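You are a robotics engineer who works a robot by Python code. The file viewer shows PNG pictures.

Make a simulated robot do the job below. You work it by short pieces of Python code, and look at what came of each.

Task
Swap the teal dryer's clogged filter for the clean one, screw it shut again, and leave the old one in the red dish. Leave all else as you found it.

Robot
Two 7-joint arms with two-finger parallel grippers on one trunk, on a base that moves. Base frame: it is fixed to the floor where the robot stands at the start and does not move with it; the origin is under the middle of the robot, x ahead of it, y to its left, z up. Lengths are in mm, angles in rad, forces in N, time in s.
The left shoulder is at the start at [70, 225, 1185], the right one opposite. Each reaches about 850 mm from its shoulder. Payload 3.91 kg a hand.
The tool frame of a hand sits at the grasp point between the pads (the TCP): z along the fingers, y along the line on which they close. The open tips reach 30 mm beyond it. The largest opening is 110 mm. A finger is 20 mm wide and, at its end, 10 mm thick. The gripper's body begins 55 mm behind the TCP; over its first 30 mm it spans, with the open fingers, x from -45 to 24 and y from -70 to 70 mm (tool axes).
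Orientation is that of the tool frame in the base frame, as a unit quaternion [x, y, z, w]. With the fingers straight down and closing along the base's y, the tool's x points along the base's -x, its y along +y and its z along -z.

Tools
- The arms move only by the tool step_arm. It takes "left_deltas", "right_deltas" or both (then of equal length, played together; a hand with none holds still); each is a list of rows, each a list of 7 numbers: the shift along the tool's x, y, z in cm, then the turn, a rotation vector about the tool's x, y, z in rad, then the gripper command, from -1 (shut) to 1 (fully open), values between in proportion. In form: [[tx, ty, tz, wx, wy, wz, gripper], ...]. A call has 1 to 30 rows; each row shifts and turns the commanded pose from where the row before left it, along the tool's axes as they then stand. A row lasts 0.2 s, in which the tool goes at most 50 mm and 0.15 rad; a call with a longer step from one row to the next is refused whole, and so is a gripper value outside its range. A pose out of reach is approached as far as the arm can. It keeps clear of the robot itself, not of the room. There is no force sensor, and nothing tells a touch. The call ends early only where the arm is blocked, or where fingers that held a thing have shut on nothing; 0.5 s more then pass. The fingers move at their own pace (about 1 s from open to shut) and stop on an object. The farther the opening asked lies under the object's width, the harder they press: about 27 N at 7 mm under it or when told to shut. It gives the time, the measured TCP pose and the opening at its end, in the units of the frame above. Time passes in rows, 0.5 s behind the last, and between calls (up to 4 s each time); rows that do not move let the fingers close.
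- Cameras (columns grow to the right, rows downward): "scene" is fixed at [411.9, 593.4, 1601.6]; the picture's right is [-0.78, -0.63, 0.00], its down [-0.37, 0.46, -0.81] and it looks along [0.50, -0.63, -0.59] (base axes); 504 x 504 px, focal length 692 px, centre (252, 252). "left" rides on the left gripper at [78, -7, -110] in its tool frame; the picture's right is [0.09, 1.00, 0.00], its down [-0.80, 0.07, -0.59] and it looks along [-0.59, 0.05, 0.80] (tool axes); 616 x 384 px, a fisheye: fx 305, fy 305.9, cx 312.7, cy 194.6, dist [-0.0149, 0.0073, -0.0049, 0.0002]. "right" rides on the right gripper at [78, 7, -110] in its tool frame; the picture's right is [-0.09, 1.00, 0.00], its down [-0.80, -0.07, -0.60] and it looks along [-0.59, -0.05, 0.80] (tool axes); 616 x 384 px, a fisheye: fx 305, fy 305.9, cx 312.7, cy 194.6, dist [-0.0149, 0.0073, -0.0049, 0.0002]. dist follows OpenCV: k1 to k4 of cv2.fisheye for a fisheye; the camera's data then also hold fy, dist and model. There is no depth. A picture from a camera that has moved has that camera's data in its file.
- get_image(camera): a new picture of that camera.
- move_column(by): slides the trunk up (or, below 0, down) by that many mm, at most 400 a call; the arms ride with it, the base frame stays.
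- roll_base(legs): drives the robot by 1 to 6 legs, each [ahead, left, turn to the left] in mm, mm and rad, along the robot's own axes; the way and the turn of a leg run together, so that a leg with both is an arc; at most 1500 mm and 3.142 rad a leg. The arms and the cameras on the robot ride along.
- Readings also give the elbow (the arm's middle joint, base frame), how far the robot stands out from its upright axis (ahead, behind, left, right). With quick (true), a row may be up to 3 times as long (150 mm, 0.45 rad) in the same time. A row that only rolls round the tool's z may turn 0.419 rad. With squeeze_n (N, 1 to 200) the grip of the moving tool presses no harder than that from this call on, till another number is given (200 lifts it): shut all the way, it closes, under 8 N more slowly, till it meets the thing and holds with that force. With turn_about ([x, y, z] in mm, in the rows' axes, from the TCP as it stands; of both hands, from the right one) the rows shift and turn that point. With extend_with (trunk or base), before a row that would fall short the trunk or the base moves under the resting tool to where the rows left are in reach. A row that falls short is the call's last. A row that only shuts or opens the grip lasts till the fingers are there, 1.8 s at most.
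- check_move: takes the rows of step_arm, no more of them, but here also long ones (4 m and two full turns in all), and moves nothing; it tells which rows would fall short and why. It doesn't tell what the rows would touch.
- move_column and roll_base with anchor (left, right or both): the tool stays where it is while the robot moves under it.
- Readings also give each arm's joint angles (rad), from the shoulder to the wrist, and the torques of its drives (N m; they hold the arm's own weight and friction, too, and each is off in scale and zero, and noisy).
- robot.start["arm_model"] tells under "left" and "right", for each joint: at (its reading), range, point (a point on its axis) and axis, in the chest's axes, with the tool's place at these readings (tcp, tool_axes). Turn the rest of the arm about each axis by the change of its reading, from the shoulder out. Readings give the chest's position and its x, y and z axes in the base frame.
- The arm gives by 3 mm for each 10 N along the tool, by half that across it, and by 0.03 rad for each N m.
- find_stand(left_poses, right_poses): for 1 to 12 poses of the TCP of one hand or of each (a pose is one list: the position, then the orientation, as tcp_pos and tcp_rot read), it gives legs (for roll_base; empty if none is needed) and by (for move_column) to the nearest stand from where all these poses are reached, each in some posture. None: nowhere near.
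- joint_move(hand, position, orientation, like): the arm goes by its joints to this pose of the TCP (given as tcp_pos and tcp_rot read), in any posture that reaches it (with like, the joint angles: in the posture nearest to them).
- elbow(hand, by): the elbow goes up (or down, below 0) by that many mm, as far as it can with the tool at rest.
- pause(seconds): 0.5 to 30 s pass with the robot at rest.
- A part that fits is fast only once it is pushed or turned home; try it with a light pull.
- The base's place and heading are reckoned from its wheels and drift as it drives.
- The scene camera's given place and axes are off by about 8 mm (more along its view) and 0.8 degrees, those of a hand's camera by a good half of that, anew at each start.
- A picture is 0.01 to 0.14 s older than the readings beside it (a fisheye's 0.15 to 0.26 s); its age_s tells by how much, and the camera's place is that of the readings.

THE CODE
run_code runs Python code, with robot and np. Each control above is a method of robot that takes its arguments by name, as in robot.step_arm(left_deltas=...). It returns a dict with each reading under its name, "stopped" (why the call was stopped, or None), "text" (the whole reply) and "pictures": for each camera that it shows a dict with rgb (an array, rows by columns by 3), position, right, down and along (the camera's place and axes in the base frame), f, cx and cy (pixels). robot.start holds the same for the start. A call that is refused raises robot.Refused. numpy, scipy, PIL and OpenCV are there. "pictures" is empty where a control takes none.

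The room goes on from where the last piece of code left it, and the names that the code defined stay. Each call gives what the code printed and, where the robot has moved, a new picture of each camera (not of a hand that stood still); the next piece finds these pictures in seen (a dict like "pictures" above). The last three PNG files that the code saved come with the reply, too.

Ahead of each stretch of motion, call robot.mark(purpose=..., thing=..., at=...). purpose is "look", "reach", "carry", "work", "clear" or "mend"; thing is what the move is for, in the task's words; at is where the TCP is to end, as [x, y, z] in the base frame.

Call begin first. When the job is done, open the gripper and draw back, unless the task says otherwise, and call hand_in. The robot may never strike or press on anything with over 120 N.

Request:
begin()

```text
The code runs in /workdir/runs/start0.
clock: 0.0
left_tcp_pos: [514.4, 220.9, 1155.6]
left_tcp_rot: [0.0, 1.0, 0.0, 0.0]
left_gripper_width: 110.2
left_joint angles: [2.534, 0.454, -2.334, 1.485, -1.463, 0.841, 2.311]
left_joint torques: [14.57, -1.45, 8.34, -4.84, 0.03, -0.17, 0.12]
left_elbow: [242.0, 344.6, 1405.6]
right_tcp_pos: [396.2, -197.8, 1190.3]
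right_tcp_rot: [0.0, 1.0, 0.0, -0.001]
right_gripper_width: 109.8
right_joint angles: [-0.265, 2.553, 0.833, 1.936, -1.422, 0.974, 2.581]
right_joint torques: [8.99, 1.65, 5.05, -5.76, -0.03, 0.13, 0.19]
right_elbow: [148.9, -379.5, 1434.2]
trunk travel left (down, up): [-680.0, 260.0]
robot x, y, heading: [0.0, 0.7, -0.004]
stands out: [568.0, 265.0, 424.0, 456.0]
chest position: [4.9, -0.2, 1185.1]
chest axes: [[1.0, 0.0, -0.0036], [0.0, 1.0, 0.0], [0.0036, 0.0, 1.0]]
at 0 s; pictures: scene, right, left
```

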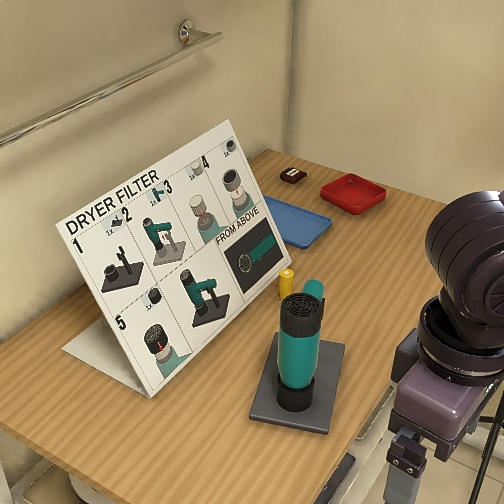

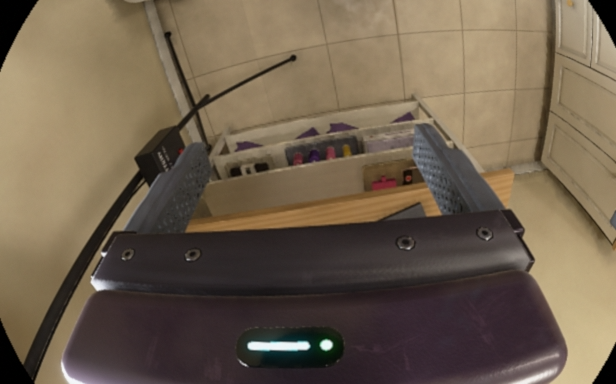

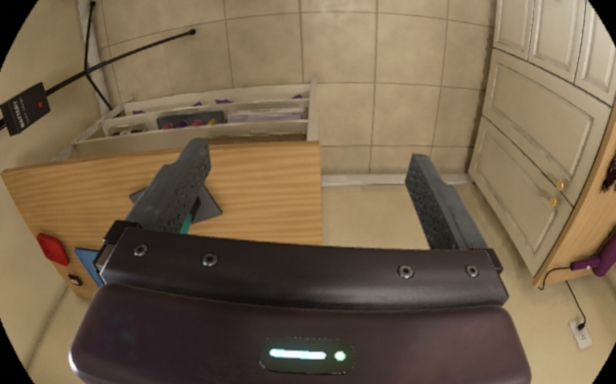

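```python
from PIL import Image
import cv2
print(robot.start.keys())
P=robot.start['pictures']
for k,v in P.items():
    print(k,{a:b for a,b in v.items() if a!='rgb'})
print(robot.start['arm_model'])
def crop(pic,box,s,name):
    im=Image.fromarray(pic['rgb'] if isinstance(pic,dict) else pic).crop(box)
    im=im.resize((im.width*s,im.height*s),Image.LANCZOS); im.save(name)
crop(P['scene'],(50,110,300,410),4,'a.png')
crop(P['scene'],(230,250,370,450),6,'b.png')
crop(P['scene'],(240,140,410,270),6,'c.png')
```

```text
dict_keys(['stopped', 'text', 'clock', 'left_tcp_pos', 'left_tcp_rot', 'left_gripper_width', 'left_joint angles', 'left_joint torques', 'left_elbow', 'right_tcp_pos', 'right_tcp_rot', 'right_gripper_width', 'right_joint angles', 'right_joint torques', 'right_elbow', 'trunk travel left (down, up)', 'robot x, y, heading', 'stands out', 'chest position', 'chest axes', 'pictures', 'arm_model'])
scene {'position': array([ 411.9,  593.4, 1601.6]), 'right': array([-0.7806, -0.6251,  0.    ]), 'down': array([-0.3691,  0.4609, -0.8071]), 'along': array([ 0.5045, -0.63  , -0.5905]), 'f': 692.4, 'cx': 252.0, 'cy': 252.0, 'age_s': 0.059}
right {'position': array([ 318.4, -192.5, 1300.6]), 'right': array([8.94e-02, 9.96e-01, 6.00e-04]), 'down': array([ 0.8023, -0.0724,  0.5925]), 'along': array([ 0.5901, -0.0525, -0.8056]), 'f': 305.0, 'cx': 312.7, 'cy': 194.6, 'fy': 305.9, 'dist': array([-0.0149,  0.0073, -0.0049,  0.0002]), 'model': 'fisheye', 'age_s': 0.172}
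left {'position': array([ 436.5,  213.2, 1268.3]), 'right': array([-0.0892,  0.996 , -0.0024]), 'down': array([0.8019, 0.0732, 0.5929]), 'along': array([ 0.5908,  0.0509, -0.8052]), 'f': 305.0, 'cx': 312.7, 'cy': 194.6, 'fy': 305.9, 'dist': array([-0.0149,  0.0073, -0.0049,  0.0002]), 'model': 'fisheye', 'age_s': 0.209}
{'left': {'at': [2.53492, 0.45309, -2.33298, 1.48545, -1.46189, 0.84212, 2.31099], 'range': [[-1.15192, 2.96706], [-0.40143, 2.56563], [-2.56563, 2.56563], [0.03491, 2.51327], [-1.46608, 1.46608], [-2.00713, 2.00713], [-3.00197, 3.00197]], 'point': [[65.7, 155.1, 0.4], [65.7, 225.1, 0.4], [111.6, 264.5, 67.1], [233.6, 343.4, 219.9], [467.4, 179.2, 215.7], [505.5, 220.5, 166.0], [505.8, 220.5, 111.0]], 'axis': [[0.0, -1.0, 0.0], [-0.8236, 0.0, 0.5672], [-0.51, -0.4378, -0.7405], [0.4242, 0.6209, -0.6592], [-0.4443, -0.4916, -0.7489], [-0.7382, 0.6745, -0.0048], [-0.0065, 0.0, 1.0]], 'slides': [False, False, False, False, False, False, False], 'tcp': [506.7, 220.5, -24.0], 'tool_axes': [[-1.0, 0.0001, -0.0065], [0.0001, 1.0, 0.0], [0.0065, 0.0, -1.0]]}, 'right': {'at': [-0.26616, 2.55377, 0.83287, 1.9354, -1.42209, 0.97337, 2.58187], 'range': [[-1.15192, 2.96706], [-0.40143, 2.56563], [-2.56563, 2.56563], [0.03491, 2.51327], [-1.46608, 1.46608], [-2.00713, 2.00713], [-3.00197, 3.00197]], 'point': [[65.7, -154.9, 0.4], [65.7, -224.9, 0.4], [85.1, -274.9, 72.8], [145.6, -379.0, 246.0], [334.4, -164.7, 239.9], [387.2, -197.6, 198.1], [387.6, -197.6, 143.1]], 'axis': [[0.0, -1.0, 0.0], [-0.9658, 0.0, 0.2594], [0.2159, -0.5545, 0.8037], [-0.6177, 0.5599, 0.5522], [0.4714, -0.2985, 0.8299], [0.5311, 0.8473, 0.0031], [0.0064, -0.0003, -1.0]], 'slides': [False, False, False, False, False, False, False], 'tcp': [388.4, -197.7, 8.1], 'tool_axes': [[-1.0, 0.0002, -0.0064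], [0.0002, 1.0, -0.0003], [0.0064, -0.0003, -1.0]]}}
at 0 s; pictures: a.png, b.png, c.png
```

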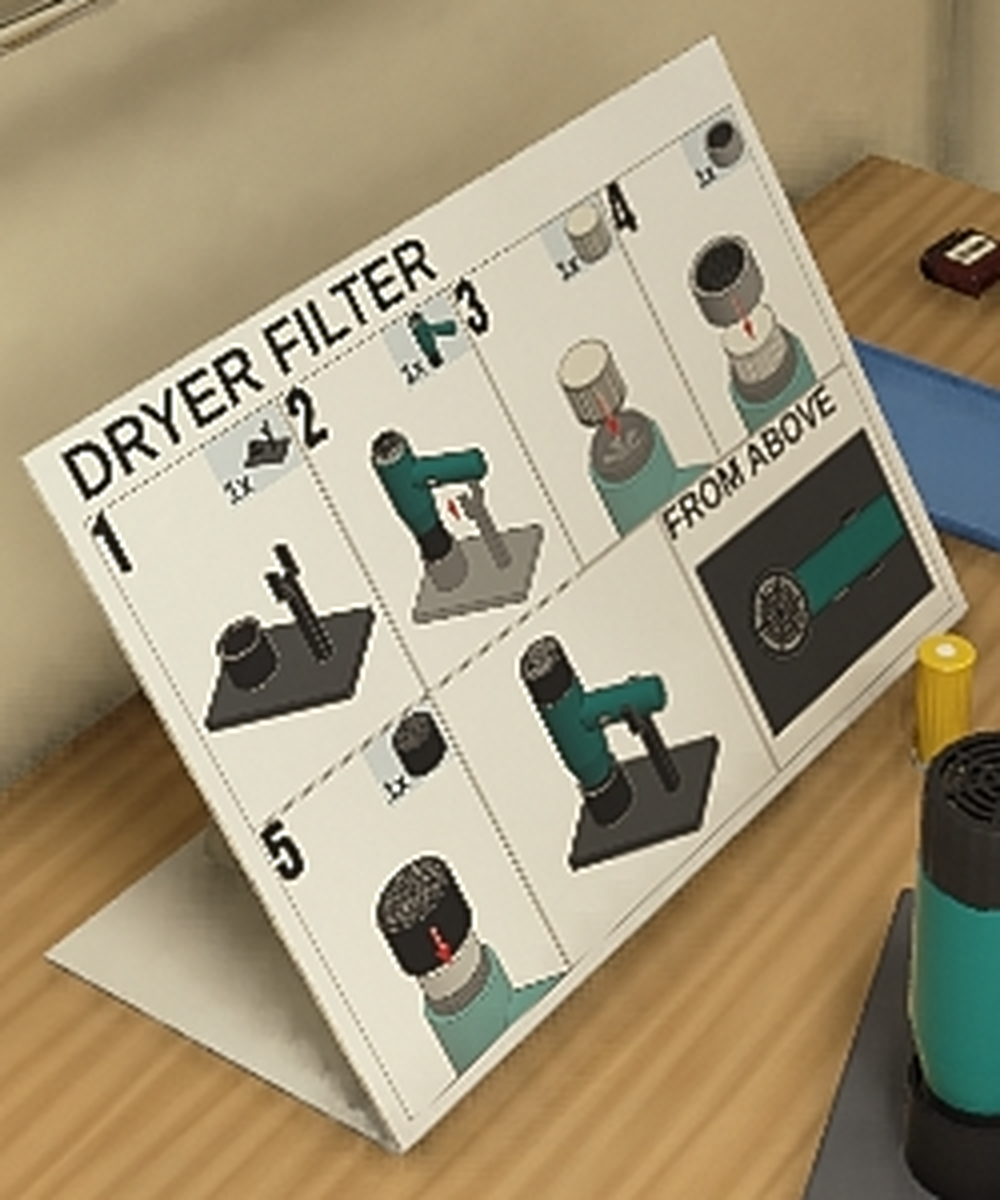

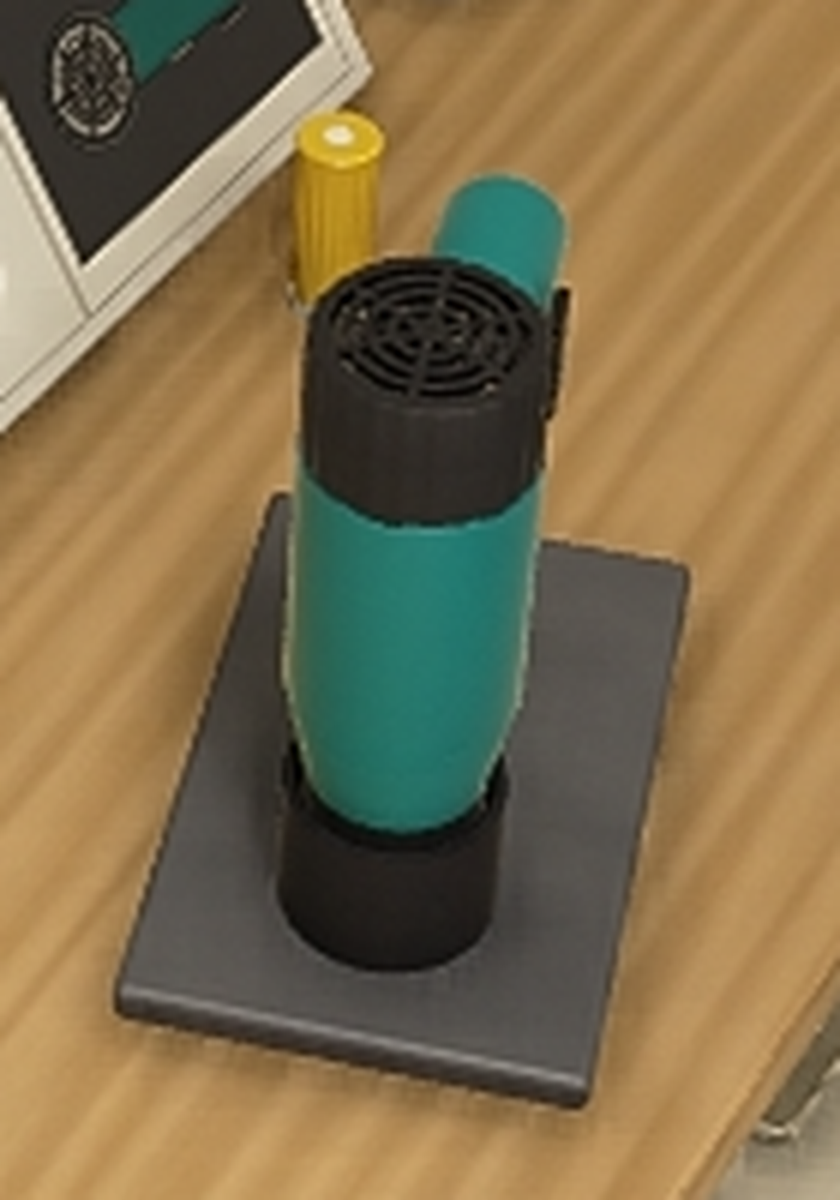

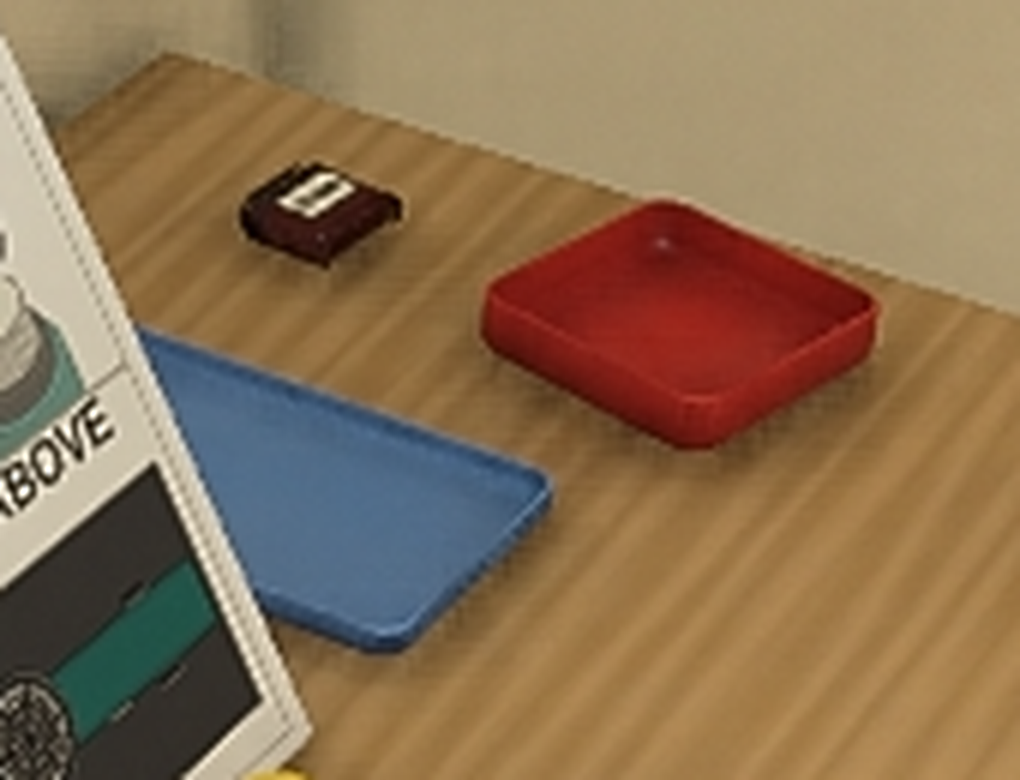

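```python
def grab(cam,n=1):
    ims=[]
    for i in range(n):
        r=robot.get_image(camera=cam); p=r['pictures'][cam]; ims.append(p['rgb'].astype(float))
    p=dict(p); p['rgb']=np.clip(np.mean(ims,0),0,255).round().astype(np.uint8)
    return p
S0=grab('scene',8); L0=grab('left',6); R0=grab('right',4)
src=np.float32([[55.5,224],[228.5,119.5],[292,262],[150.5,398]])
dst=np.float32([[0,0],[1400,0],[1400,1000],[0,1000]])
H=cv2.getPerspectiveTransform(src-0.5,dst)
Image.fromarray(cv2.warpPerspective(S0['rgb'],H,(1400,1000),flags=cv2.INTER_LANCZOS4)).save('a.png')
crop(L0,(0,120,330,330),4,'b.png')
crop(R0,(150,100,550,260),3,'c.png')
```

```text
at 0 s; pictures: a.png, b.png, c.png
```

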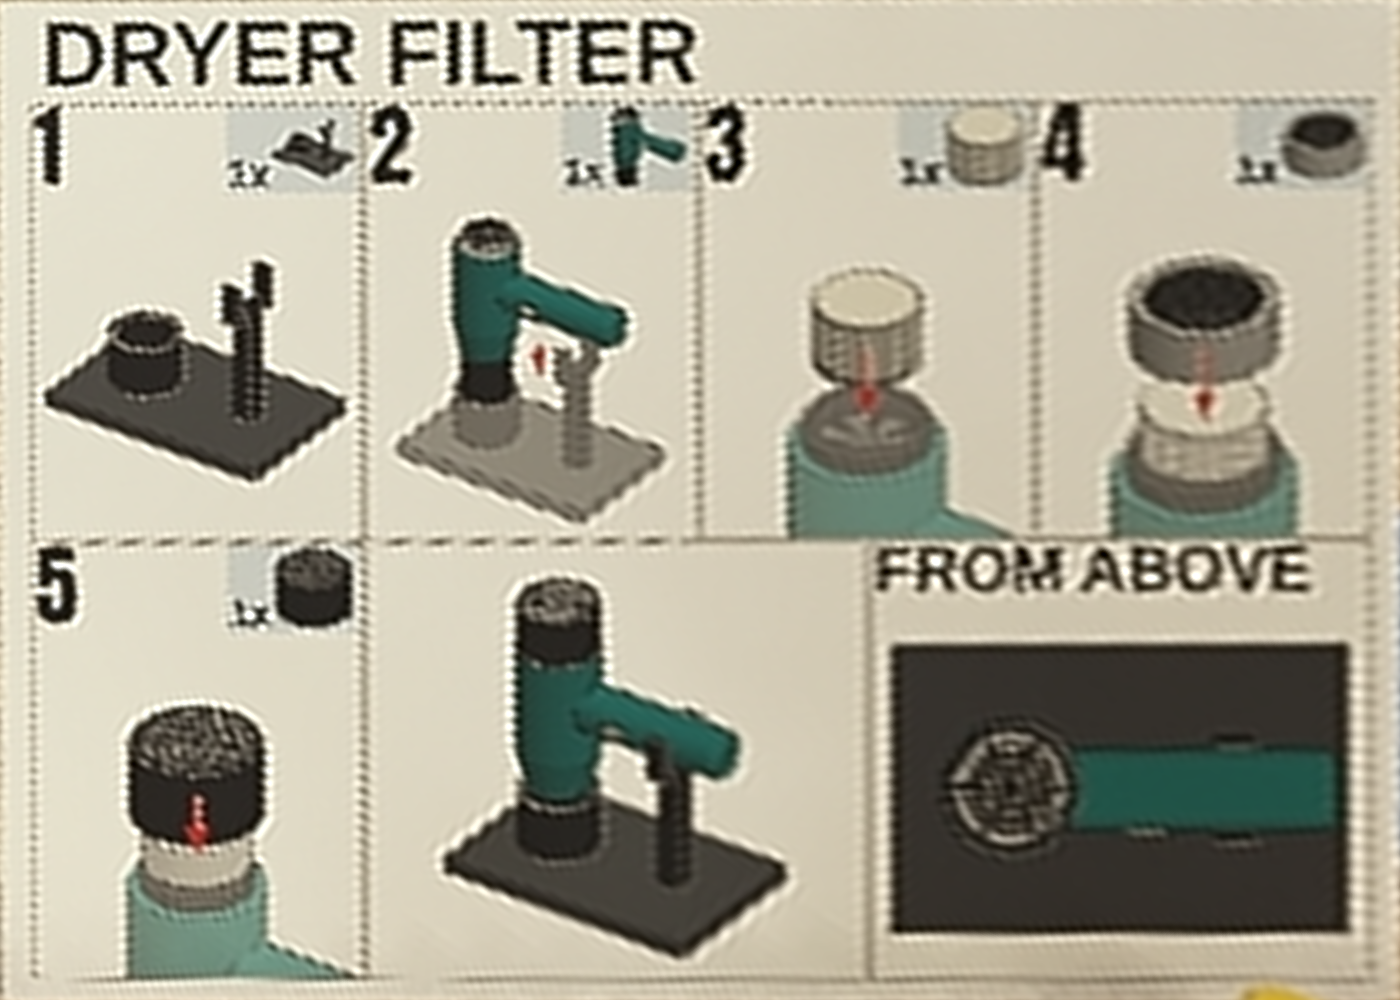

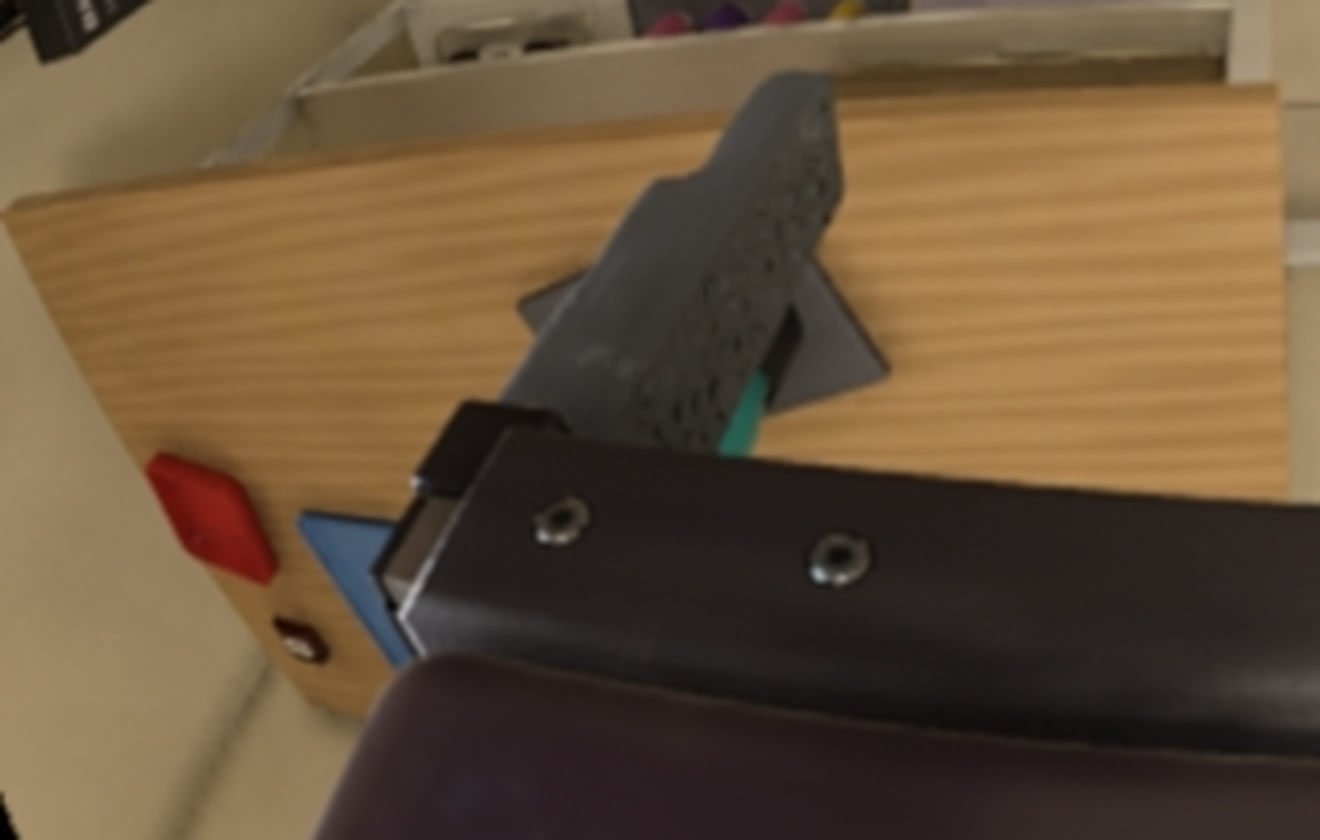

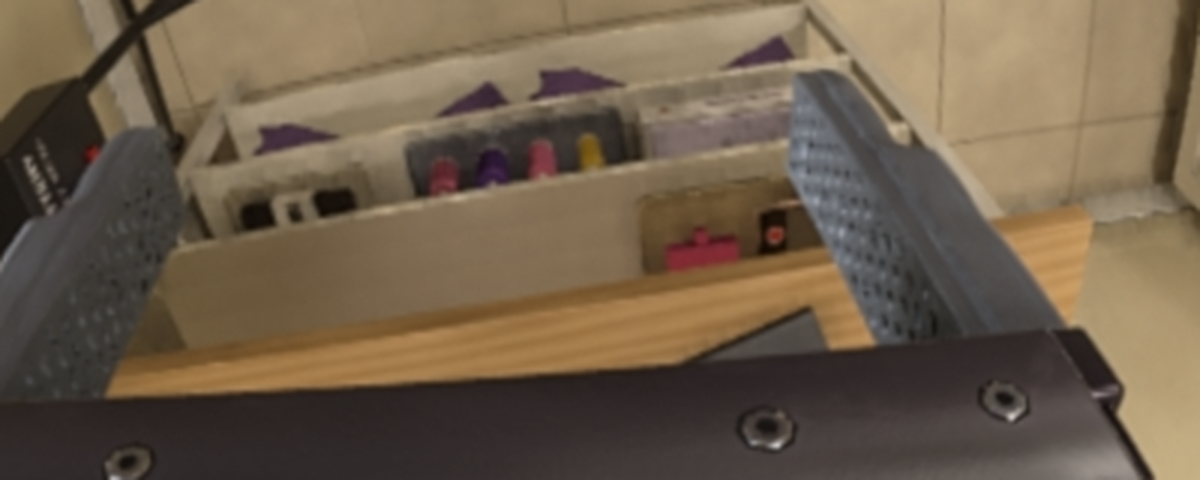

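```python
from scipy.spatial.transform import Rotation as Rot
from scipy.optimize import least_squares
np.set_printoptions(precision=3,suppress=True)
def axes(p): return np.array([p['right'],p['down'],p['along']],float)
def ray(p,u,v):
    x=(u-p['cx'])/p['f']; y=(v-p['cy'])/p.get('fy',p['f'])
    if p.get('model')=='fisheye':
        td=np.hypot(x,y); t=td; k=p['dist']
        for i in range(20): t=td/(1+k[0]*t**2+k[1]*t**4+k[2]*t**6+k[3]*t**8)
        s=np.sin(t)/max(td,1e-9); d=np.array([x*s,y*s,np.cos(t)])
    else: d=np.array([x,y,1.]); d/=np.linalg.norm(d)
    return axes(p).T@d
def proj(p,X):
    X=np.atleast_2d(np.array(X,float)); c=(X-p['position'])@axes(p).T
    if p.get('model')=='fisheye':
        r=np.hypot(c[:,0],c[:,1]); t=np.arctan2(r,c[:,2]); k=p['dist']
        td=t*(1+k[0]*t**2+k[1]*t**4+k[2]*t**6+k[3]*t**8); s=td/np.maximum(r,1e-9)
        return np.c_[p['cx']+p['f']*c[:,0]*s,p['cy']+p['fy']*c[:,1]*s]
    return np.c_[p['cx']+p['f']*c[:,0]/c[:,2],p['cy']+p['f']*c[:,1]/c[:,2]]
def onz(p,u,v,z):
    d=ray(p,u,v); return p['position']+d*(z-p['position'][2])/d[2]
def tri(obs):
    A=np.zeros((3,3));b=np.zeros(3)
    for p,u,v in obs:
        d=ray(p,u,v);M=np.eye(3)-np.outer(d,d);A+=M;b+=M@p['position']
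    X=np.linalg.solve(A,b)
    return X,[np.round(proj(p,X)[0]-[u,v],1) for p,u,v in obs]
print('plate corner',tri([(S0,249,415),(L0,222,212.5)]))
print('plate corner2',tri([(S0,345,345),(L0,129,195.5)]))
print('small',tri([(S0,293,172),(L0,74,281)]))
print('tray corner',tri([(S0,332,221),(L0,75,249)]))
print('table far corner',tri([(S0,268,148.5),(L0,78,297)]))
print('plate corner3',tri([(S0,328,431),(R0,420,203)]))
print('table near corner',tri([(L0,319.5,145),(R0,513,172)]))
```

```text
plate corner (array([846.416,  58.508, 795.877]), [array([-0.2,  0.3]), array([-0.3,  0.1])])
plate corner2 (array([ 814.065, -154.45 ,  803.043]), [array([-0.2, -1.5]), array([ 0.6, -0.9])])
small (array([1198.538, -534.259,  821.566]), [array([-0.9,  0.3]), array([-0.5, -0.2])])
tray corner (array([1020.144, -424.147,  820.001]), [array([-0.8,  0.2]), array([-0.5, -0.2])])
table far corner (array([1310.817, -585.108,  821.385]), [array([-1.4,  1. ]), array([-1., -0.])])
plate corner3 (array([737.268,   8.17 , 792.481]), [array([0.6, 1.3]), array([-0.3,  0.9])])
table near corner (array([677.193, 246.604, 785.421]), [array([ 0.5, -2. ]), array([-0.2,  1.6])])
at 0 s; pictures: none, as the robot has not moved
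```

```python
for n,(u,v,z) in dict(cup=(294.5,396,803),dish=(353,190,825),yellow=(286,299,797),cardL=(150.5,398,795),cardR=(292,262,800),cardback=(62,349,795),tray1=(305,248,803),tray2=(332,222,812),tray3=(262,194,812),edge1=(313,503,792),edge2=(395,380,795)).items():
    print(n,onz(S0,u,v,z))
c=onz(S0,294.5,396,803)
for z in (960,980,1000,1010,1020,1030): print(z,onz(S0,301.3,305,z))
for z in (1000,1030,1060): print(z,onz(S0,55.5,224,z),onz(S0,228.5,119.5,z))
q=[0,1,0,0]
print(robot.find_stand(right_poses=[[790,0,1000]+q,[790,0,1100]+q,[1060,-570,830]+q,[1080,-380,820]+q])['text'])
```

```text
cup [811.881  -9.498 803.   ]
dish [1046.819 -549.186  825.   ]
yellow [ 961.921 -191.404  797.   ]
cardL [985.661 125.591 795.   ]
cardR [1016.37  -284.477  800.   ]
cardback [1176.57   141.818  795.   ]
tray1 [1021.078 -334.257  803.   ]
tray2 [1023.507 -433.086  812.   ]
tray3 [1203.391 -429.873  812.   ]
edge1 [688.705 118.51  792.   ]
edge2 [ 711.825 -141.441  795.   ]
960 [825.68  -35.362 960.   ]
980 [812.781 -15.762 980.   ]
1000 [ 799.883    3.837 1000.   ]
1010 [ 793.434   13.637 1010.   ]
1020 [ 786.984   23.437 1020.   ]
1030 [ 780.535   33.237 1030.   ]
1000 [1210.95    85.215 1000.   ] [1241.937 -368.198 1000.   ]
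1030 [1171.104  110.557 1030.   ] [1200.545 -320.246 1030.   ]
1060 [1131.258  135.899 1060.   ] [1159.154 -272.294 1060.   ]
legs: [[450.0, 0.0, 0.0], [0.0, 0.0, 0.262]]
by: -100.0
at 0 s; pictures: scene
```

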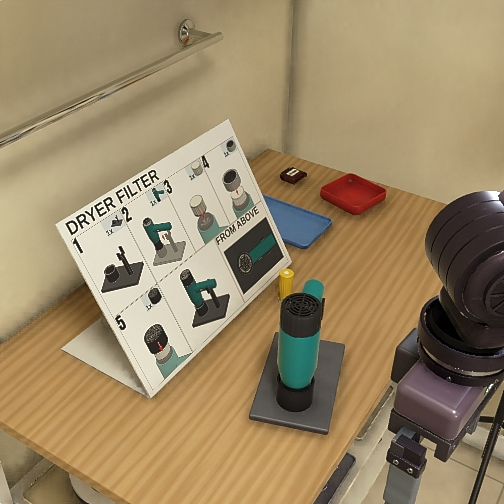

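```python
print('tripod foot1',tri([(L0,193,32),(R0,293,58)]))
print('tripod foot2',tri([(L0,93,4),(R0,168,35)]))
print('tripod hub',tri([(L0,87,72),(R0,205,100)]))
print('box red btn',tri([(L0,40,104),(R0,181,151)]))
print('shelf bottom front left',tri([(L0,313,82),(R0,418,100)]))
print('shelf bottom front right',tri([(L0,122,103),(R0,226,134)]))
for uv in [(313,82),(122,103),(493,50),(470,177),(320,180)]: print(uv,onz(L0,*uv,0))
for uv in [(150,5),(188,110),(545,165)]: print(uv,onz(R0,*uv,0))
print(onz(L0,2,172,790),onz(L0,319,145,790))
crop(L0,(0,0,616,384),2,'a.png');crop(R0,(0,0,616,384),2,'b.png');crop(S0,(255,250,345,350),10,'c.png')
```

```text
tripod foot1 (array([ 572.817, -302.686,  -61.647]), [array([ 0.4, -1.5]), array([-0.2,  1.6])])
tripod foot2 (array([ 361.144, -872.952,  -76.767]), [array([ 0.3, -1.8]), array([-0.1,  2. ])])
tripod hub (array([ 616.694, -590.566,  339.234]), [array([ 0.9, -6.2]), array([-0.1,  6.6])])
box red btn (array([ 646.129, -577.103,  622.688]), [array([ 0.5, -1.9]), array([-0.2,  2.2])])
shelf bottom front left (array([769.399, 241.714,  32.862]), [array([ 0.1, -0.5]), array([-0. ,  0.5])])
shelf bottom front right (array([ 856.666, -636.757,   72.731]), [array([ 0.5, -2.4]), array([-0.2,  2.5])])
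(313, 82) [780.801 242.185   0.   ]
(122, 103) [ 894.926 -694.262    0.   ]
(493, 50) [ 486.821 1032.881    0.   ]
(470, 177) [1171.01  1135.674    0.   ]
(320, 180) [1273.862  321.63     0.   ]
(150, 5) [ 186.835 -893.135    0.   ]
(188, 110) [ 724.096 -821.15     0.   ]
(545, 165) [1174.623 1172.04     0.   ]
[ 788.596 -680.423  790.   ] [679.121 244.839 790.   ]
at 0 s; pictures: a.png, b.png, c.png
```

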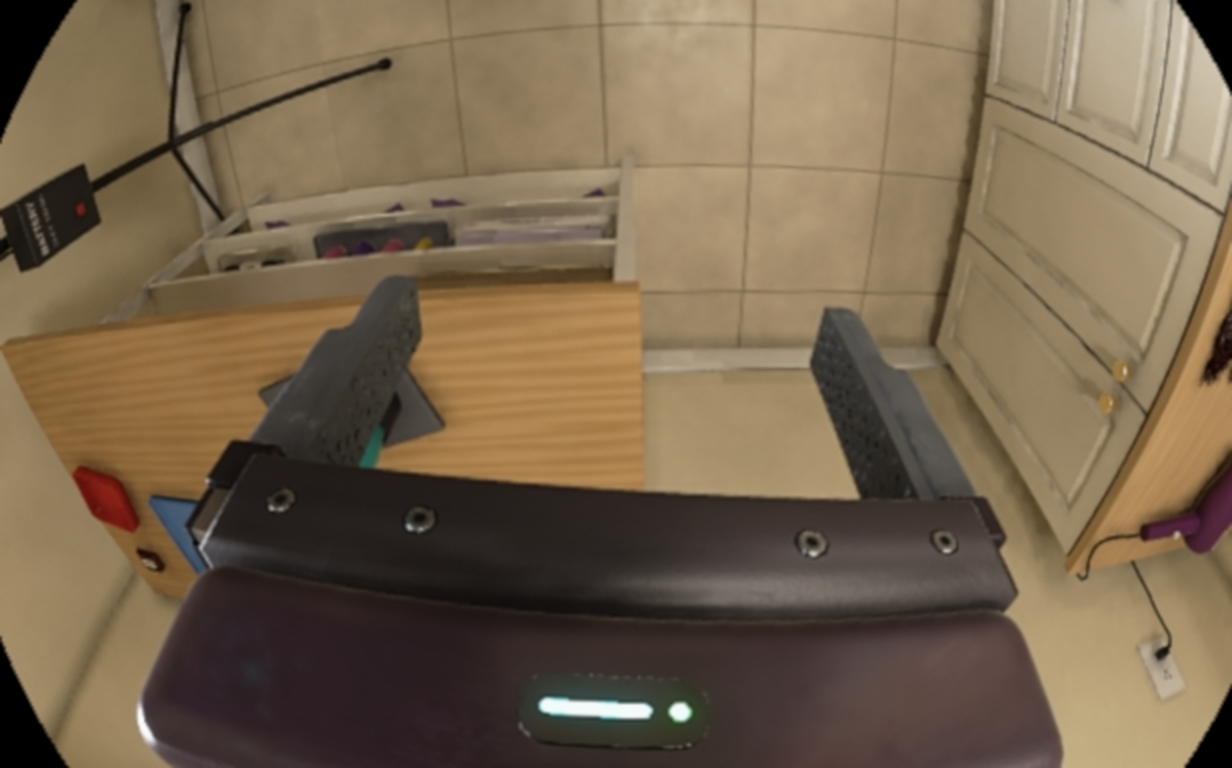

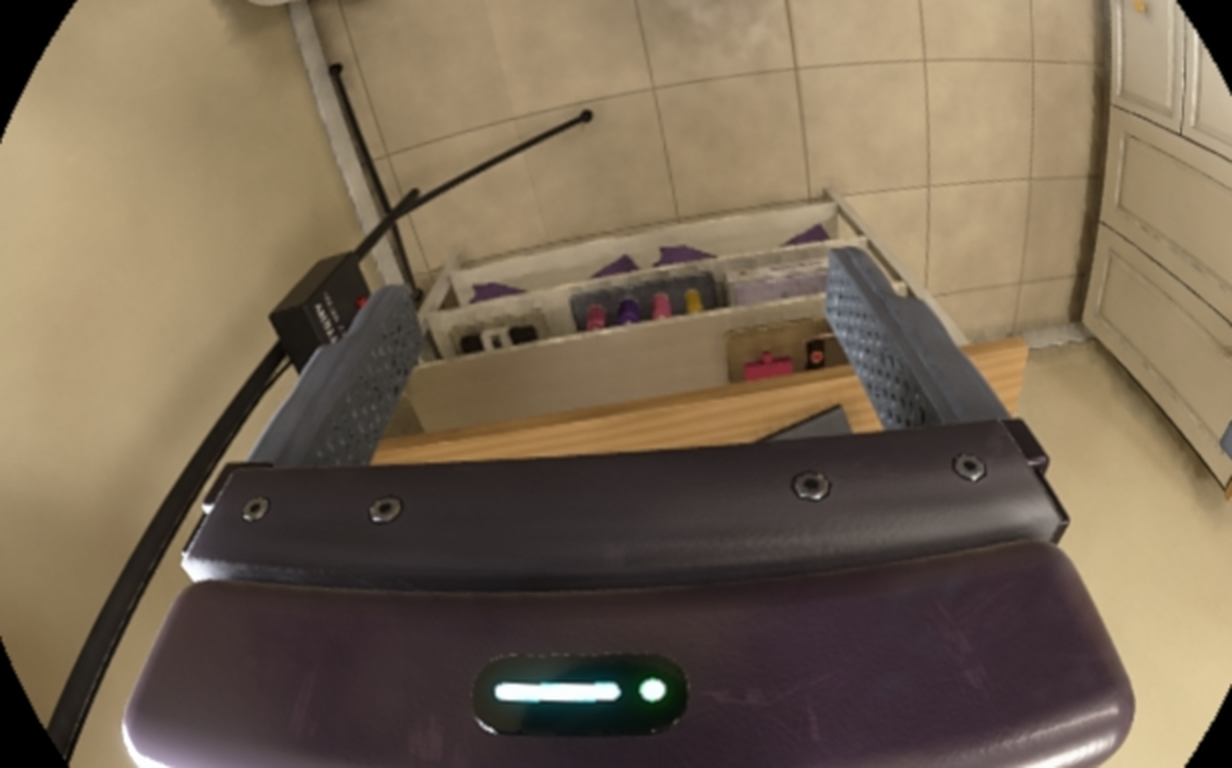

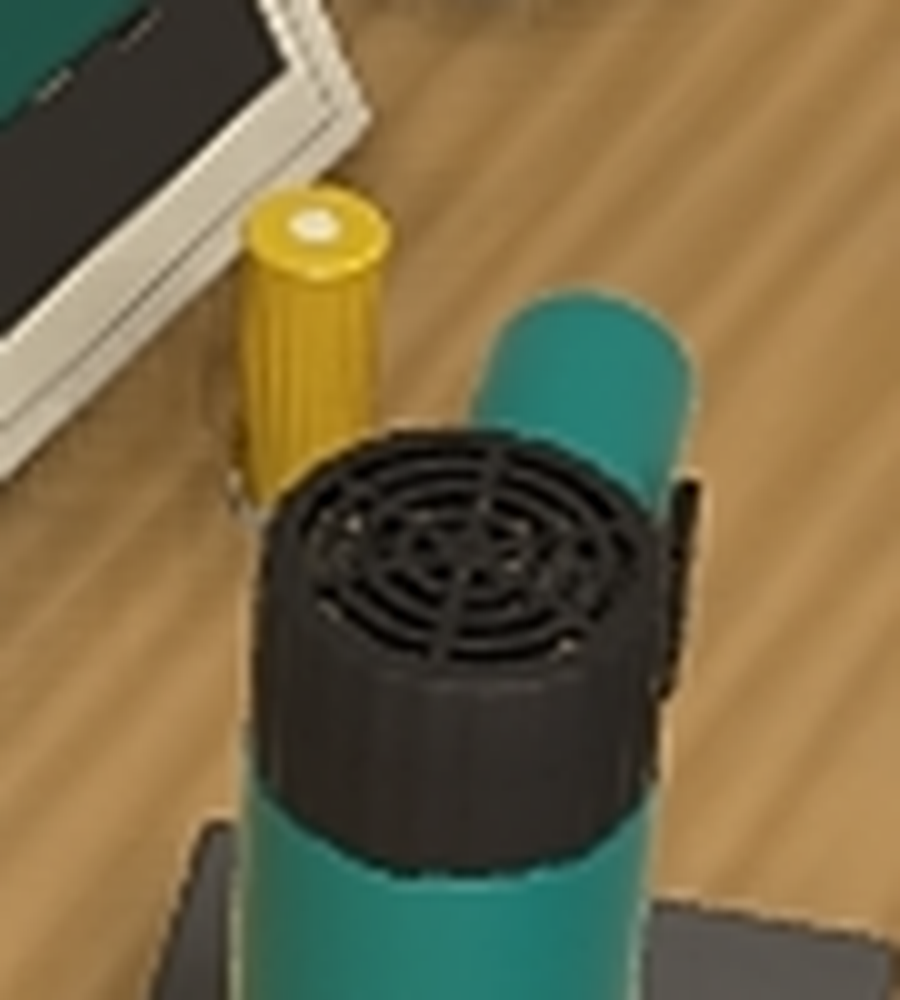

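```python
for uv in [(200,103),(142,178),(100,235),(60,300),(32,368)]:
    d=ray(R0,*uv); t=(-570-R0['position'][1])/d[1]; print(uv,R0['position']+t*d)
print('foot',onz(R0,293,58,10),onz(L0,193,32,10))
AM=robot.start['arm_model']
def fk(hand,q,full=False):
    m=AM[hand]; R=np.eye(3); t=np.zeros(3); pts=[]
    for i in range(7):
        p=np.array(m['point'][i]); a=np.array(m['axis'][i]); a=a/np.linalg.norm(a)
        pts.append(R@p+t)
        Ri=Rot.from_rotvec(a*(q[i]-m['at'][i])).as_matrix()
        t=t+R@(p-Ri@p); R=R@Ri
    T=np.array(m['tool_axes']).T
    out=(R@np.array(m['tcp'])+t, R@T)
    return out+(np.array(pts),) if full else out
for h in ('left','right'):
    print(h,fk(h,np.zeros(7),True))
crop(S0,(384,340,504,504),6,'a.png')
```

```text
(200, 103) [ 576.363 -570.     421.653]
(142, 178) [ 589.049 -570.     830.317]
(100, 235) [ 584.516 -570.    1006.711]
(60, 300) [ 581.028 -570.    1146.3  ]
(32, 368) [ 585.753 -570.    1258.454]
foot [ 552.579 -295.419   10.   ] [ 572.222 -276.781   10.   ]
left (array([  68.761,  225.145, -849.587]), array([[-1.   ,  0.   ,  0.003],
       [ 0.   ,  1.   ,  0.   ],
       [-0.003,  0.   , -1.   ]]), array([[  65.7  ,  155.1  ,    0.4  ],
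       [  65.7  ,  225.1  ,    0.4  ],
       [  66.052,  225.081,  -89.644],
       [  86.781,  225.078, -299.471],
       [  67.78 ,  225.105, -584.569],
       [  68.035,  225.15 , -659.584],
       [  68.267,  225.118, -714.585]]))
right (array([  68.857, -225.024, -849.605]), array([[-1.   , -0.   ,  0.004],
       [-0.   ,  1.   , -0.   ],
       [-0.004, -0.   , -1.   ]]), array([[  65.7  , -154.9  ,    0.4  ],
       [  65.7  , -224.9  ,    0.4  ],
       [  65.995, -224.858,  -89.7  ],
       [  86.839, -224.86 , -299.607],
       [  67.966, -224.883, -584.652],
       [  68.233, -224.919, -659.602],
       [  68.409, -224.96 , -714.603]]))
at 0 s; pictures: a.png
```

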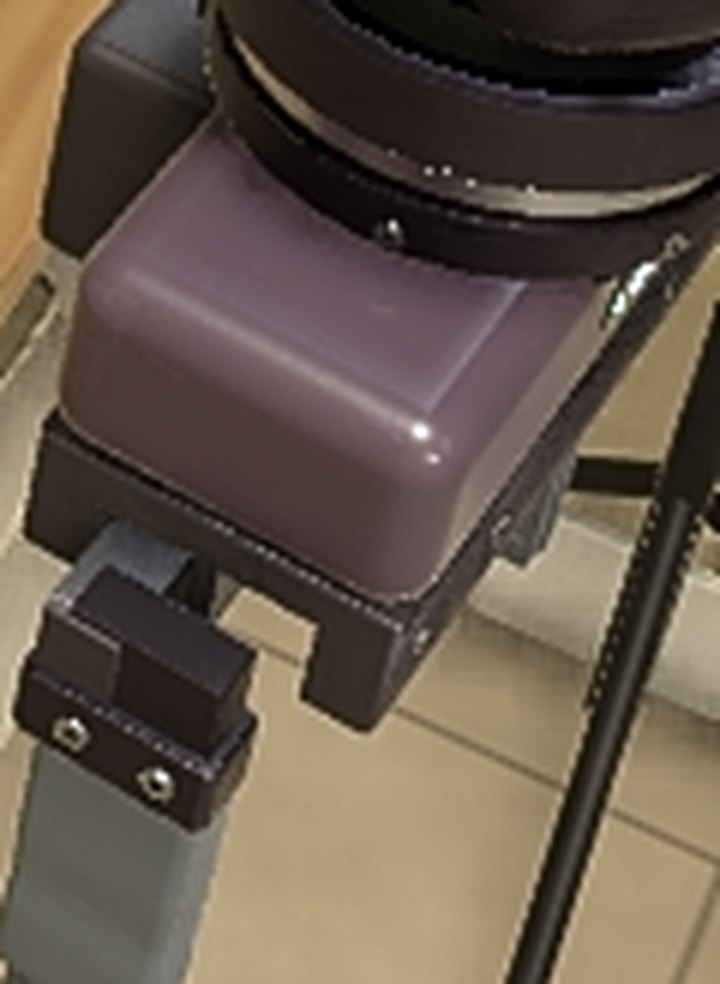

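```python
ST=dict(robot.start)
def upd(r):
    for k,v in r.items():
        if k not in('pictures','text'): ST[k]=v
    return r
def pose(h): return np.array(ST[h+'_tcp_pos'],float),Rot.from_quat(ST[h+'_tcp_rot'])
DOWN=Rot.from_quat([0,1,0,0])
def ori(yaw=0,pitch=0,roll=0):
    # yaw about base z, pitch: fingers lean toward the yawed +x, roll about tool z (deg)
    return Rot.from_euler('z',yaw,degrees=True)*Rot.from_euler('y',-pitch,degrees=True)*DOWN*Rot.from_euler('z',roll,degrees=True)
def rows_from(p0,R0_,poses,grips):
    rows=[];p=np.array(p0,float);R=R0_
    for (pn,Rn),g in zip(poses,grips):
        rows.append([*(R.inv().apply(np.array(pn)-p)/10),*(R.inv()*Rn).as_rotvec(),float(g)]);p=np.array(pn,float);R=Rn
    return [[float(x) for x in r] for r in rows]
def line(p0,Ra,p1,Rb,step=40,astep=0.13,n=None):
    rv=(Ra.inv()*Rb).as_rotvec()
    if n is None: n=max(1,int(np.ceil(max(np.linalg.norm(np.array(p1)-p0)/step,np.linalg.norm(rv)/astep))))
    return [(p0+(np.array(p1)-p0)*(i/n),Ra*Rot.from_rotvec(rv*i/n)) for i in range(1,n+1)]
def G(w): return float(np.clip(w/55-1,-1,1))
CAM={}
for h,pic in (('left',L0),('right',R0)):
    p,R=pose(h); CAM[h]=(R.inv().apply(pic['position']-p),R.inv().apply(axes(pic)))
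print(CAM)
def campic(h,p,R):
    d={k:v for k,v in (L0 if h=='left' else R0).items()}
    d['position']=np.array(p)+R.apply(CAM[h][0]); a=R.apply(CAM[h][1]); d['right'],d['down'],d['along']=a; return d
def show(r):
    print('stopped',r.get('stopped'))
    for k in r:
        if any(s in k for s in('tcp','width','angles','elbow','heading','stands','chest position')): print(k,r[k])
pts=[[585,-570,1260],[585,-570,1400],[585,-570,1550],[585,-350,1500],[805,-5,990],[900,-150,790],[1100,-380,790],[1050,-550,790]]
for pitch,yaw in((45,0),(55,0),(55,-10)):
    print(pitch,yaw,proj(campic('right',[520,-200,1230],ori(yaw,pitch)),pts).round().tolist())
p,R=pose('right'); path=line(p,R,[520,-200,1230],ori(0,55))
rows=rows_from(p,R,path,[1]*len(path))
print(robot.check_move(right_deltas=rows)['text'])
```

```text
{'left': (array([  77.9,   -7.7, -112.7]), array([[ 0.089,  0.996,  0.002],
       [-0.802,  0.073, -0.593],
       [-0.591,  0.051,  0.805]])), 'right': (array([  78.02 ,    5.3  , -110.144]), array([[-0.089,  0.996, -0.001],
       [-0.801, -0.072, -0.594],
       [-0.592, -0.052,  0.804]]))}
45 0 [[4.0, 249.0], [19.0, 363.0], [55.0, 459.0], [181.0, 492.0], [433.0, 66.0], [335.0, 15.0], [251.0, 72.0], [189.0, 73.0]]
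55 0 [[6.0, 239.0], [33.0, 348.0], [73.0, 436.0], [194.0, 458.0], [434.0, 28.0], [331.0, -29.0], [245.0, 28.0], [180.0, 32.0]]
55 -10 [[48.0, 233.0], [70.0, 334.0], [103.0, 417.0], [213.0, 445.0], [469.0, 19.0], [364.0, -34.0], [284.0, 26.0], [220.0, 33.0]]
every row is in reach
at 0 s; pictures: scene
```

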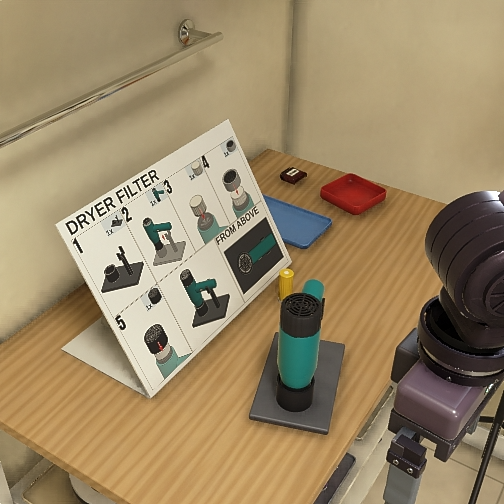

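```python
mask=np.ones((384,616),np.uint8)
cv2.fillPoly(mask,[np.array([[60,384],[62,350],[92,270],[105,235],[130,222],[160,170],[195,140],[212,150],[210,180],[187,235],[442,217],[412,160],[415,122],[440,125],[505,208],[522,212],[535,265],[568,345],[568,384]])],0)
yy,xx=np.mgrid[:384,:616]; mask[np.hypot(xx-312,yy-194)>325]=0
def vis(pic,X):
    uv=proj(pic,X); o=[]
    for u,v in uv: o.append(8<u<608 and 8<v<376 and mask[int(v),int(u)]>0)
    return np.array(o)
A=[[585,-570,1350],[585,-570,1450],[585,-450,1400],[585,-450,1500],[585,-380,1450],[585,-570,1550]]
B=[[900,-150,790],[1100,-380,790],[1200,-350,790],[1050,-550,790],[930,-80,790],[850,-400,790]]
res=[]
for pos in([480,-200,1250],[520,-150,1300],[480,-100,1300]):
  for yaw in range(-60,31,10):
    for pitch in range(30,91,10):
        for roll in range(-120,121,15):
            R=ori(yaw,pitch,roll); pc=campic('right',pos,R)
            a,b=vis(pc,A).sum(),vis(pc,B).sum()
            res.append((min(a,4)+b-np.linalg.norm((DOWN.inv()*R).as_rotvec()),a,b,pos,yaw,pitch,roll))
res.sort(key=lambda x:-x[0])
for r in res[:15]: print(r)
```

```text
(np.float64(9.476401224401702), np.int64(4), np.int64(6), [480, -100, 1300], -30, 30, -30)
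(np.float64(9.469343513438018), np.int64(5), np.int64(6), [520, -150, 1300], -50, 30, -45)
(np.float64(9.469343513438018), np.int64(4), np.int64(6), [480, -100, 1300], -20, 30, -15)
(np.float64(9.448712478106582), np.int64(4), np.int64(6), [520, -150, 1300], -40, 30, -30)
(np.float64(9.448712478106582), np.int64(4), np.int64(6), [480, -100, 1300], -40, 30, -30)
(np.float64(9.301868299202269), np.int64(5), np.int64(6), [480, -200, 1250], -60, 40, -60)
(np.float64(9.301868299202269), np.int64(5), np.int64(6), [520, -150, 1300], -60, 40, -60)
(np.float64(9.301868299202269), np.int64(4), np.int64(6), [520, -150, 1300], -30, 40, -30)
(np.float64(9.301868299202269), np.int64(5), np.int64(6), [480, -100, 1300], -30, 40, -30)
(np.float64(9.29665696785072), np.int64(4), np.int64(6), [480, -200, 1250], -40, 40, -45)
(np.float64(9.29665696785072), np.int64(6), np.int64(6), [520, -150, 1300], -50, 40, -45)
(np.float64(9.29665696785072), np.int64(4), np.int64(6), [520, -150, 1300], -40, 40, -45)
(np.float64(9.29665696785072), np.int64(4), np.int64(6), [520, -150, 1300], -20, 40, -15)
(np.float64(9.29665696785072), np.int64(6), np.int64(6), [480, -100, 1300], -50, 40, -45)
(np.float64(9.29665696785072), np.int64(5), np.int64(6), [480, -100, 1300], -40, 40, -45)
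at 0 s; pictures: none, as the robot has not moved
```

```python
p,R=pose('right'); tgt=[520,-150,1290]; path=line(p,R,tgt,ori(-50,42,-45))
rows=rows_from(p,R,path,[1]*len(path))
c=robot.check_move(right_deltas=rows)['text']; print(c)
if 'every row' in c:
    robot.mark(purpose='look',thing='clean filter and the light stand beside the way',at=tgt)
    r=upd(robot.step_arm(right_deltas=rows)); show(r)
    R1=grab('right',6); crop(R1,(0,0,616,384),2,'a.png')
```

```text
right hand would fall short: row 1, 2, 3, 4, 5, 6 (row 1: joint 2, 5 at its end (1 is at the shoulder); short by 21.0 mm and 0.087 rad; another posture of the arm reaches the last pose; with extend_with the robot looks for a place from which the rows are in reach)
at 0 s; pictures: scene
```

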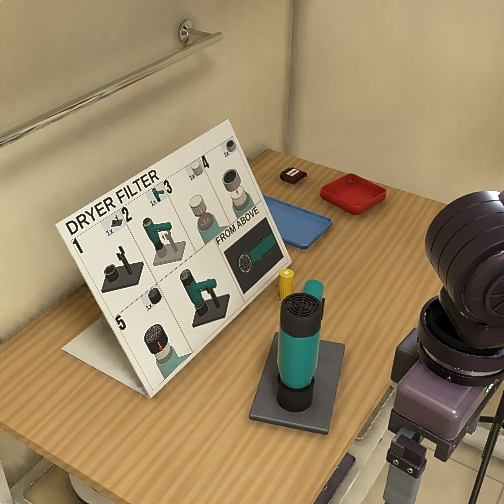

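```python
RNG=np.array(AM['left']['range'])
def chest(): return np.array(ST['chest position'],float),np.array(ST['chest axes'],float).T
def fkw(h,q,ch=None):
    cp,cR=ch or chest(); p,R,pts=fk(h,q,True); return cp+cR@p,cR@R,cp+pts@cR.T
for h in('left','right'): print(fkw(h,ST[h+'_joint angles'])[0],ST[h+'_tcp_pos'],fkw(h,ST[h+'_joint angles'])[2][3],ST[h+'_elbow'])
def ik(h,p,R,q0,ch=None,w=0.5):
    q0=np.clip(q0,RNG[:,0]+1e-3,RNG[:,1]-1e-3); Rm=R.as_matrix()
    def f(q):
        a,b,_=fkw(h,q,ch); return np.r_[a-p,300*Rot.from_matrix(Rm.T@b).as_rotvec(),w*(q-q0)]
    s=least_squares(f,q0,bounds=(RNG[:,0],RNG[:,1]),max_nfev=60); return s.x,np.linalg.norm(s.fun[:6])
def sols(h,p,R,ch=None,n=25,seed=0):
    rs=np.random.RandomState(seed);o=[]
    for i in range(n):
        q,e=ik(h,np.array(p,float),R,rs.uniform(RNG[:,0],RNG[:,1])*0.7,ch)
        if e<1: o.append(q)
    return sorted(o,key=lambda q:fkw(h,q,ch)[2][3][2])
for q in sols('right',[520,-150,1290],ori(-50,42,-45)): print(q,fkw('right',q)[2][3].round())
print()
for q in sols('right',[560,-130,1200],ori(-50,50,-45)): print(q,fkw('right',q)[2][3].round())
print()
for q in sols('right',[450,0,1000],ori(0,0,0)): print(q,fkw('right',q)[2][3].round())
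```

```text
[ 511.566  221.198 1158.773] [514.4, 220.9, 1155.6] [ 239.44   343.464 1403.902] [242.0, 344.6, 1405.6]
[ 393.09  -197.867 1192.072] [396.2, -197.8, 1190.3] [ 151.068 -379.397 1430.556] [148.9, -379.5, 1434.2]

[ 2.601 -0.103 -2.336  1.501 -1.466  0.373  2.794] [ 235. -180. 1433.]

[ 1.915  0.219 -1.731  1.635 -1.466  0.33   2.977] [ 351. -271. 1283.]
[ 1.938  0.216 -1.758  1.641 -1.439  0.35   2.985] [ 349. -270. 1289.]
[ 2.388  0.038 -2.288  1.765 -0.76   0.685 -3.002] [ 286. -221. 1395.]
[ 2.524 -0.08  -2.462  1.796 -0.442  0.751 -2.839] [ 256. -188. 1419.]
at 0 s; pictures: none, as the robot has not moved
```

```python
def axes0(h,q):
    m=AM[h]; R=np.eye(3); o=[]
    for i in range(7):
        a=np.array(m['axis'][i]); o.append(R@a); R=R@Rot.from_rotvec(a*(q[i]-m['at'][i])).as_matrix()
    return np.array(o)
print(axes0('left',np.zeros(7)).round(2)); print(axes0('right',np.zeros(7)).round(2))
```

```text
[[ 0. -1.  0.]
 [ 1.  0.  0.]
 [-0. -0.  1.]
 [ 0. -1. -0.]
 [ 1.  0.  0.]
 [ 0. -1. -0.]
 [-0. -0.  1.]]
[[ 0. -1.  0.]
 [-1.  0. -0.]
 [ 0.  0. -1.]
 [ 0. -1.  0.]
 [-1. -0. -0.]
 [ 0. -1. -0.]
 [ 0.  0. -1.]]
at 0 s; pictures: none, as the robot has not moved
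```

```python
def rotm(a,th):
    K=np.array([[0,-a[2],a[1]],[a[2],0,-a[0]],[-a[1],a[0],0]])
    return np.eye(3)+np.sin(th)[:,None,None]*K+(1-np.cos(th))[:,None,None]*(K@K)
def fkv(h,Q):
    m=AM[h];N=len(Q);R=np.tile(np.eye(3),(N,1,1));t=np.zeros((N,3));pts=[];ax=[]
    for i in range(7):
        p=np.array(m['point'][i]);a=np.array(m['axis'][i]);a=a/np.linalg.norm(a)
        pts.append(R@p+t);ax.append(R@a);Ri=rotm(a,Q[:,i]-m['at'][i])
        t=t+np.einsum('nij,nj->ni',R,p-Ri@p);R=R@Ri
    return R@np.array(m['tcp'])+t,R@np.array(m['tool_axes']).T,np.stack(pts,1),np.stack(ax,1)
def ikv(h,p,R,ch=None,Q=None,n=150,it=50):
    cp,cR=ch or chest(); pl=cR.T@(np.array(p,float)-cp); Rl=cR.T@R.as_matrix()
    if Q is None: Q=np.random.RandomState(0).uniform(RNG[:,0],RNG[:,1],(n,7))*0.85
    Q=np.array(Q,float)
    for k in range(it):
        a,b,pts,ax=fkv(h,Q)
        e=np.c_[(pl-a)/300,Rot.from_matrix(Rl@b.transpose(0,2,1)).as_rotvec()]
        J=np.concatenate([np.cross(ax,a[:,None]-pts)/300,ax],2).transpose(0,2,1)
        dq=np.einsum('nij,ni->nj',J,np.linalg.solve(J@J.transpose(0,2,1)+0.002*np.eye(6),e[...,None])[...,0])
        dq/=np.maximum(1,np.abs(dq).max(1,keepdims=True)/0.5)
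        Q=np.clip(Q+dq,RNG[:,0]+0.03,RNG[:,1]-0.03)
    ok=np.linalg.norm(e,axis=1)<0.004
    return Q[ok],cp+pts[ok][:,3]@cR.T
def mkch(x,y,z,hd=0): return np.array([x+5,y,z],float),Rot.from_euler('z',hd,degrees=True).as_matrix()
def marg(Q): return np.minimum(Q-RNG[:,0],RNG[:,1]-Q)[:,:6].min(1)
def summ(h,p,R,ch):
    Q,E=ikv(h,p,R,ch); o=''
    for nm,s in(('dn',Q[:,5]<0),('up',Q[:,5]>=0)):
        if s.any():
            i=np.argmax(marg(Q[s])); o+=f' | {nm} m{marg(Q[s])[i]:.2f} {Q[s][i].round(1)} e{E[s][i].round()}'
    return o
for z in(1050,1185,1300,1400):
    ch=mkch(380,0,z); print('z',z)
    for nm,p_,R_ in(('cap',[805,-5,970],DOWN),('above',[805,-5,1070],DOWN),('tab',[900,-200,820],DOWN),('tray',[1060,-380,820],DOWN),('dish',[1050,-550,830],ori(-28,25))):
        print(' ',nm,summ('right',p_,R_,ch))
```

```text
z 1050
  cap  | up m0.30 [ 2.7  0.1 -2.3  1.8 -0.7  0.9 -3. ] e[ 599. -235. 1312.]
  above  | up m0.07 [ 2.9  0.  -2.4  1.7 -0.6  1.3 -3. ] e[ 537. -216. 1338.]
  tab  | up m0.25 [ 2.1  0.5 -2.3  1.7 -1.1  0.4  2.6] e[ 680. -367. 1184.]
  tray  | dn m0.30 [ 1.3  0.3  0.2  0.3 -0.9 -1.7  0.6] e[ 730. -321.  996.]
  dish  | dn m0.63 [ 1.1  0.3  0.3  0.8  0.8 -1.4 -0.8] e[ 707. -321.  927.] | up m0.43 [ 1.7  0.2  1.9  0.7  1.   0.2 -2.1] e[ 738. -306. 1090.]
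z 1185
  cap  | up m0.03 [ 2.6 -0.2 -2.5  1.9 -0.3  0.7 -2.7] e[ 625. -168. 1424.]
  above  | up m0.33 [ 2.6  0.1 -2.2  1.8 -0.8  0.8 -3. ] e[ 622. -239. 1432.]
  tab  | dn m0.08 [ 0.3 -0.  -0.1  1.6 -0.  -1.9  0.1] e[ 556. -219.  904.] | up m0.39 [ 1.7  0.6 -2.2  1.5 -1.1  0.2  2.5] e[ 711. -372. 1217.]
  tray  | dn m0.41 [ 1.   0.2  0.1  0.4  0.  -1.5 -0.2] e[ 714. -292. 1055.]
  dish  | dn m0.72 [ 0.8  0.4  0.3  0.8  0.  -1.2 -0. ] e[ 663. -339. 1006.] | up m0.48 [ 1.5  0.7 -2.   0.5 -0.8  0.2  2.1] e[ 691. -403. 1149.]
z 1300
  cap  | dn m0.03 [ 1.5  0.3 -1.7  1.6 -1.4 -0.1  3. ] e[ 745. -281. 1275.] | up m0.20 [ 2.1 -0.  -2.4  1.8 -0.7  0.3 -3. ] e[ 722. -207. 1429.]
  above  | up m0.03 [ 2.5 -0.2 -2.5  1.9 -0.3  0.6 -2.7] e[ 635. -167. 1531.]
  tab  | dn m0.41 [ 0.3  0.   0.1  1.3 -0.9 -1.6  0.8] e[ 566. -229. 1023.] | up m0.48 [ 1.4  0.5 -2.   1.2 -1.   0.   2.4] e[ 717. -353. 1242.]
  tray 
  dish 
z 1400
  cap  | dn m0.31 [ 1.4  0.2 -1.9  1.5 -1.2 -0.1  2.9] e[ 745. -259. 1350.] | up m0.03 [ 1.8 -0.1 -2.5  1.6 -0.6  0.2 -3. ] e[ 740. -171. 1462.]
  above  | dn m0.03 [ 1.5  0.3 -1.7  1.6 -1.4 -0.1  3. ] e[ 745. -281. 1375.] | up m0.20 [ 2.1 -0.  -2.4  1.8 -0.7  0.3 -3. ] e[ 722. -207. 1529.]
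  tab  | dn m0.61 [ 0.4  0.2 -0.3  0.9 -0.8 -1.1  1. ] e[ 596. -280. 1143.] | up m0.22 [ 1.3  0.3 -2.3  0.9 -0.7  0.2  2.5] e[ 725. -290. 1296.]
  tray 
  dish
at 0 s; pictures: none, as the robot has not moved
```

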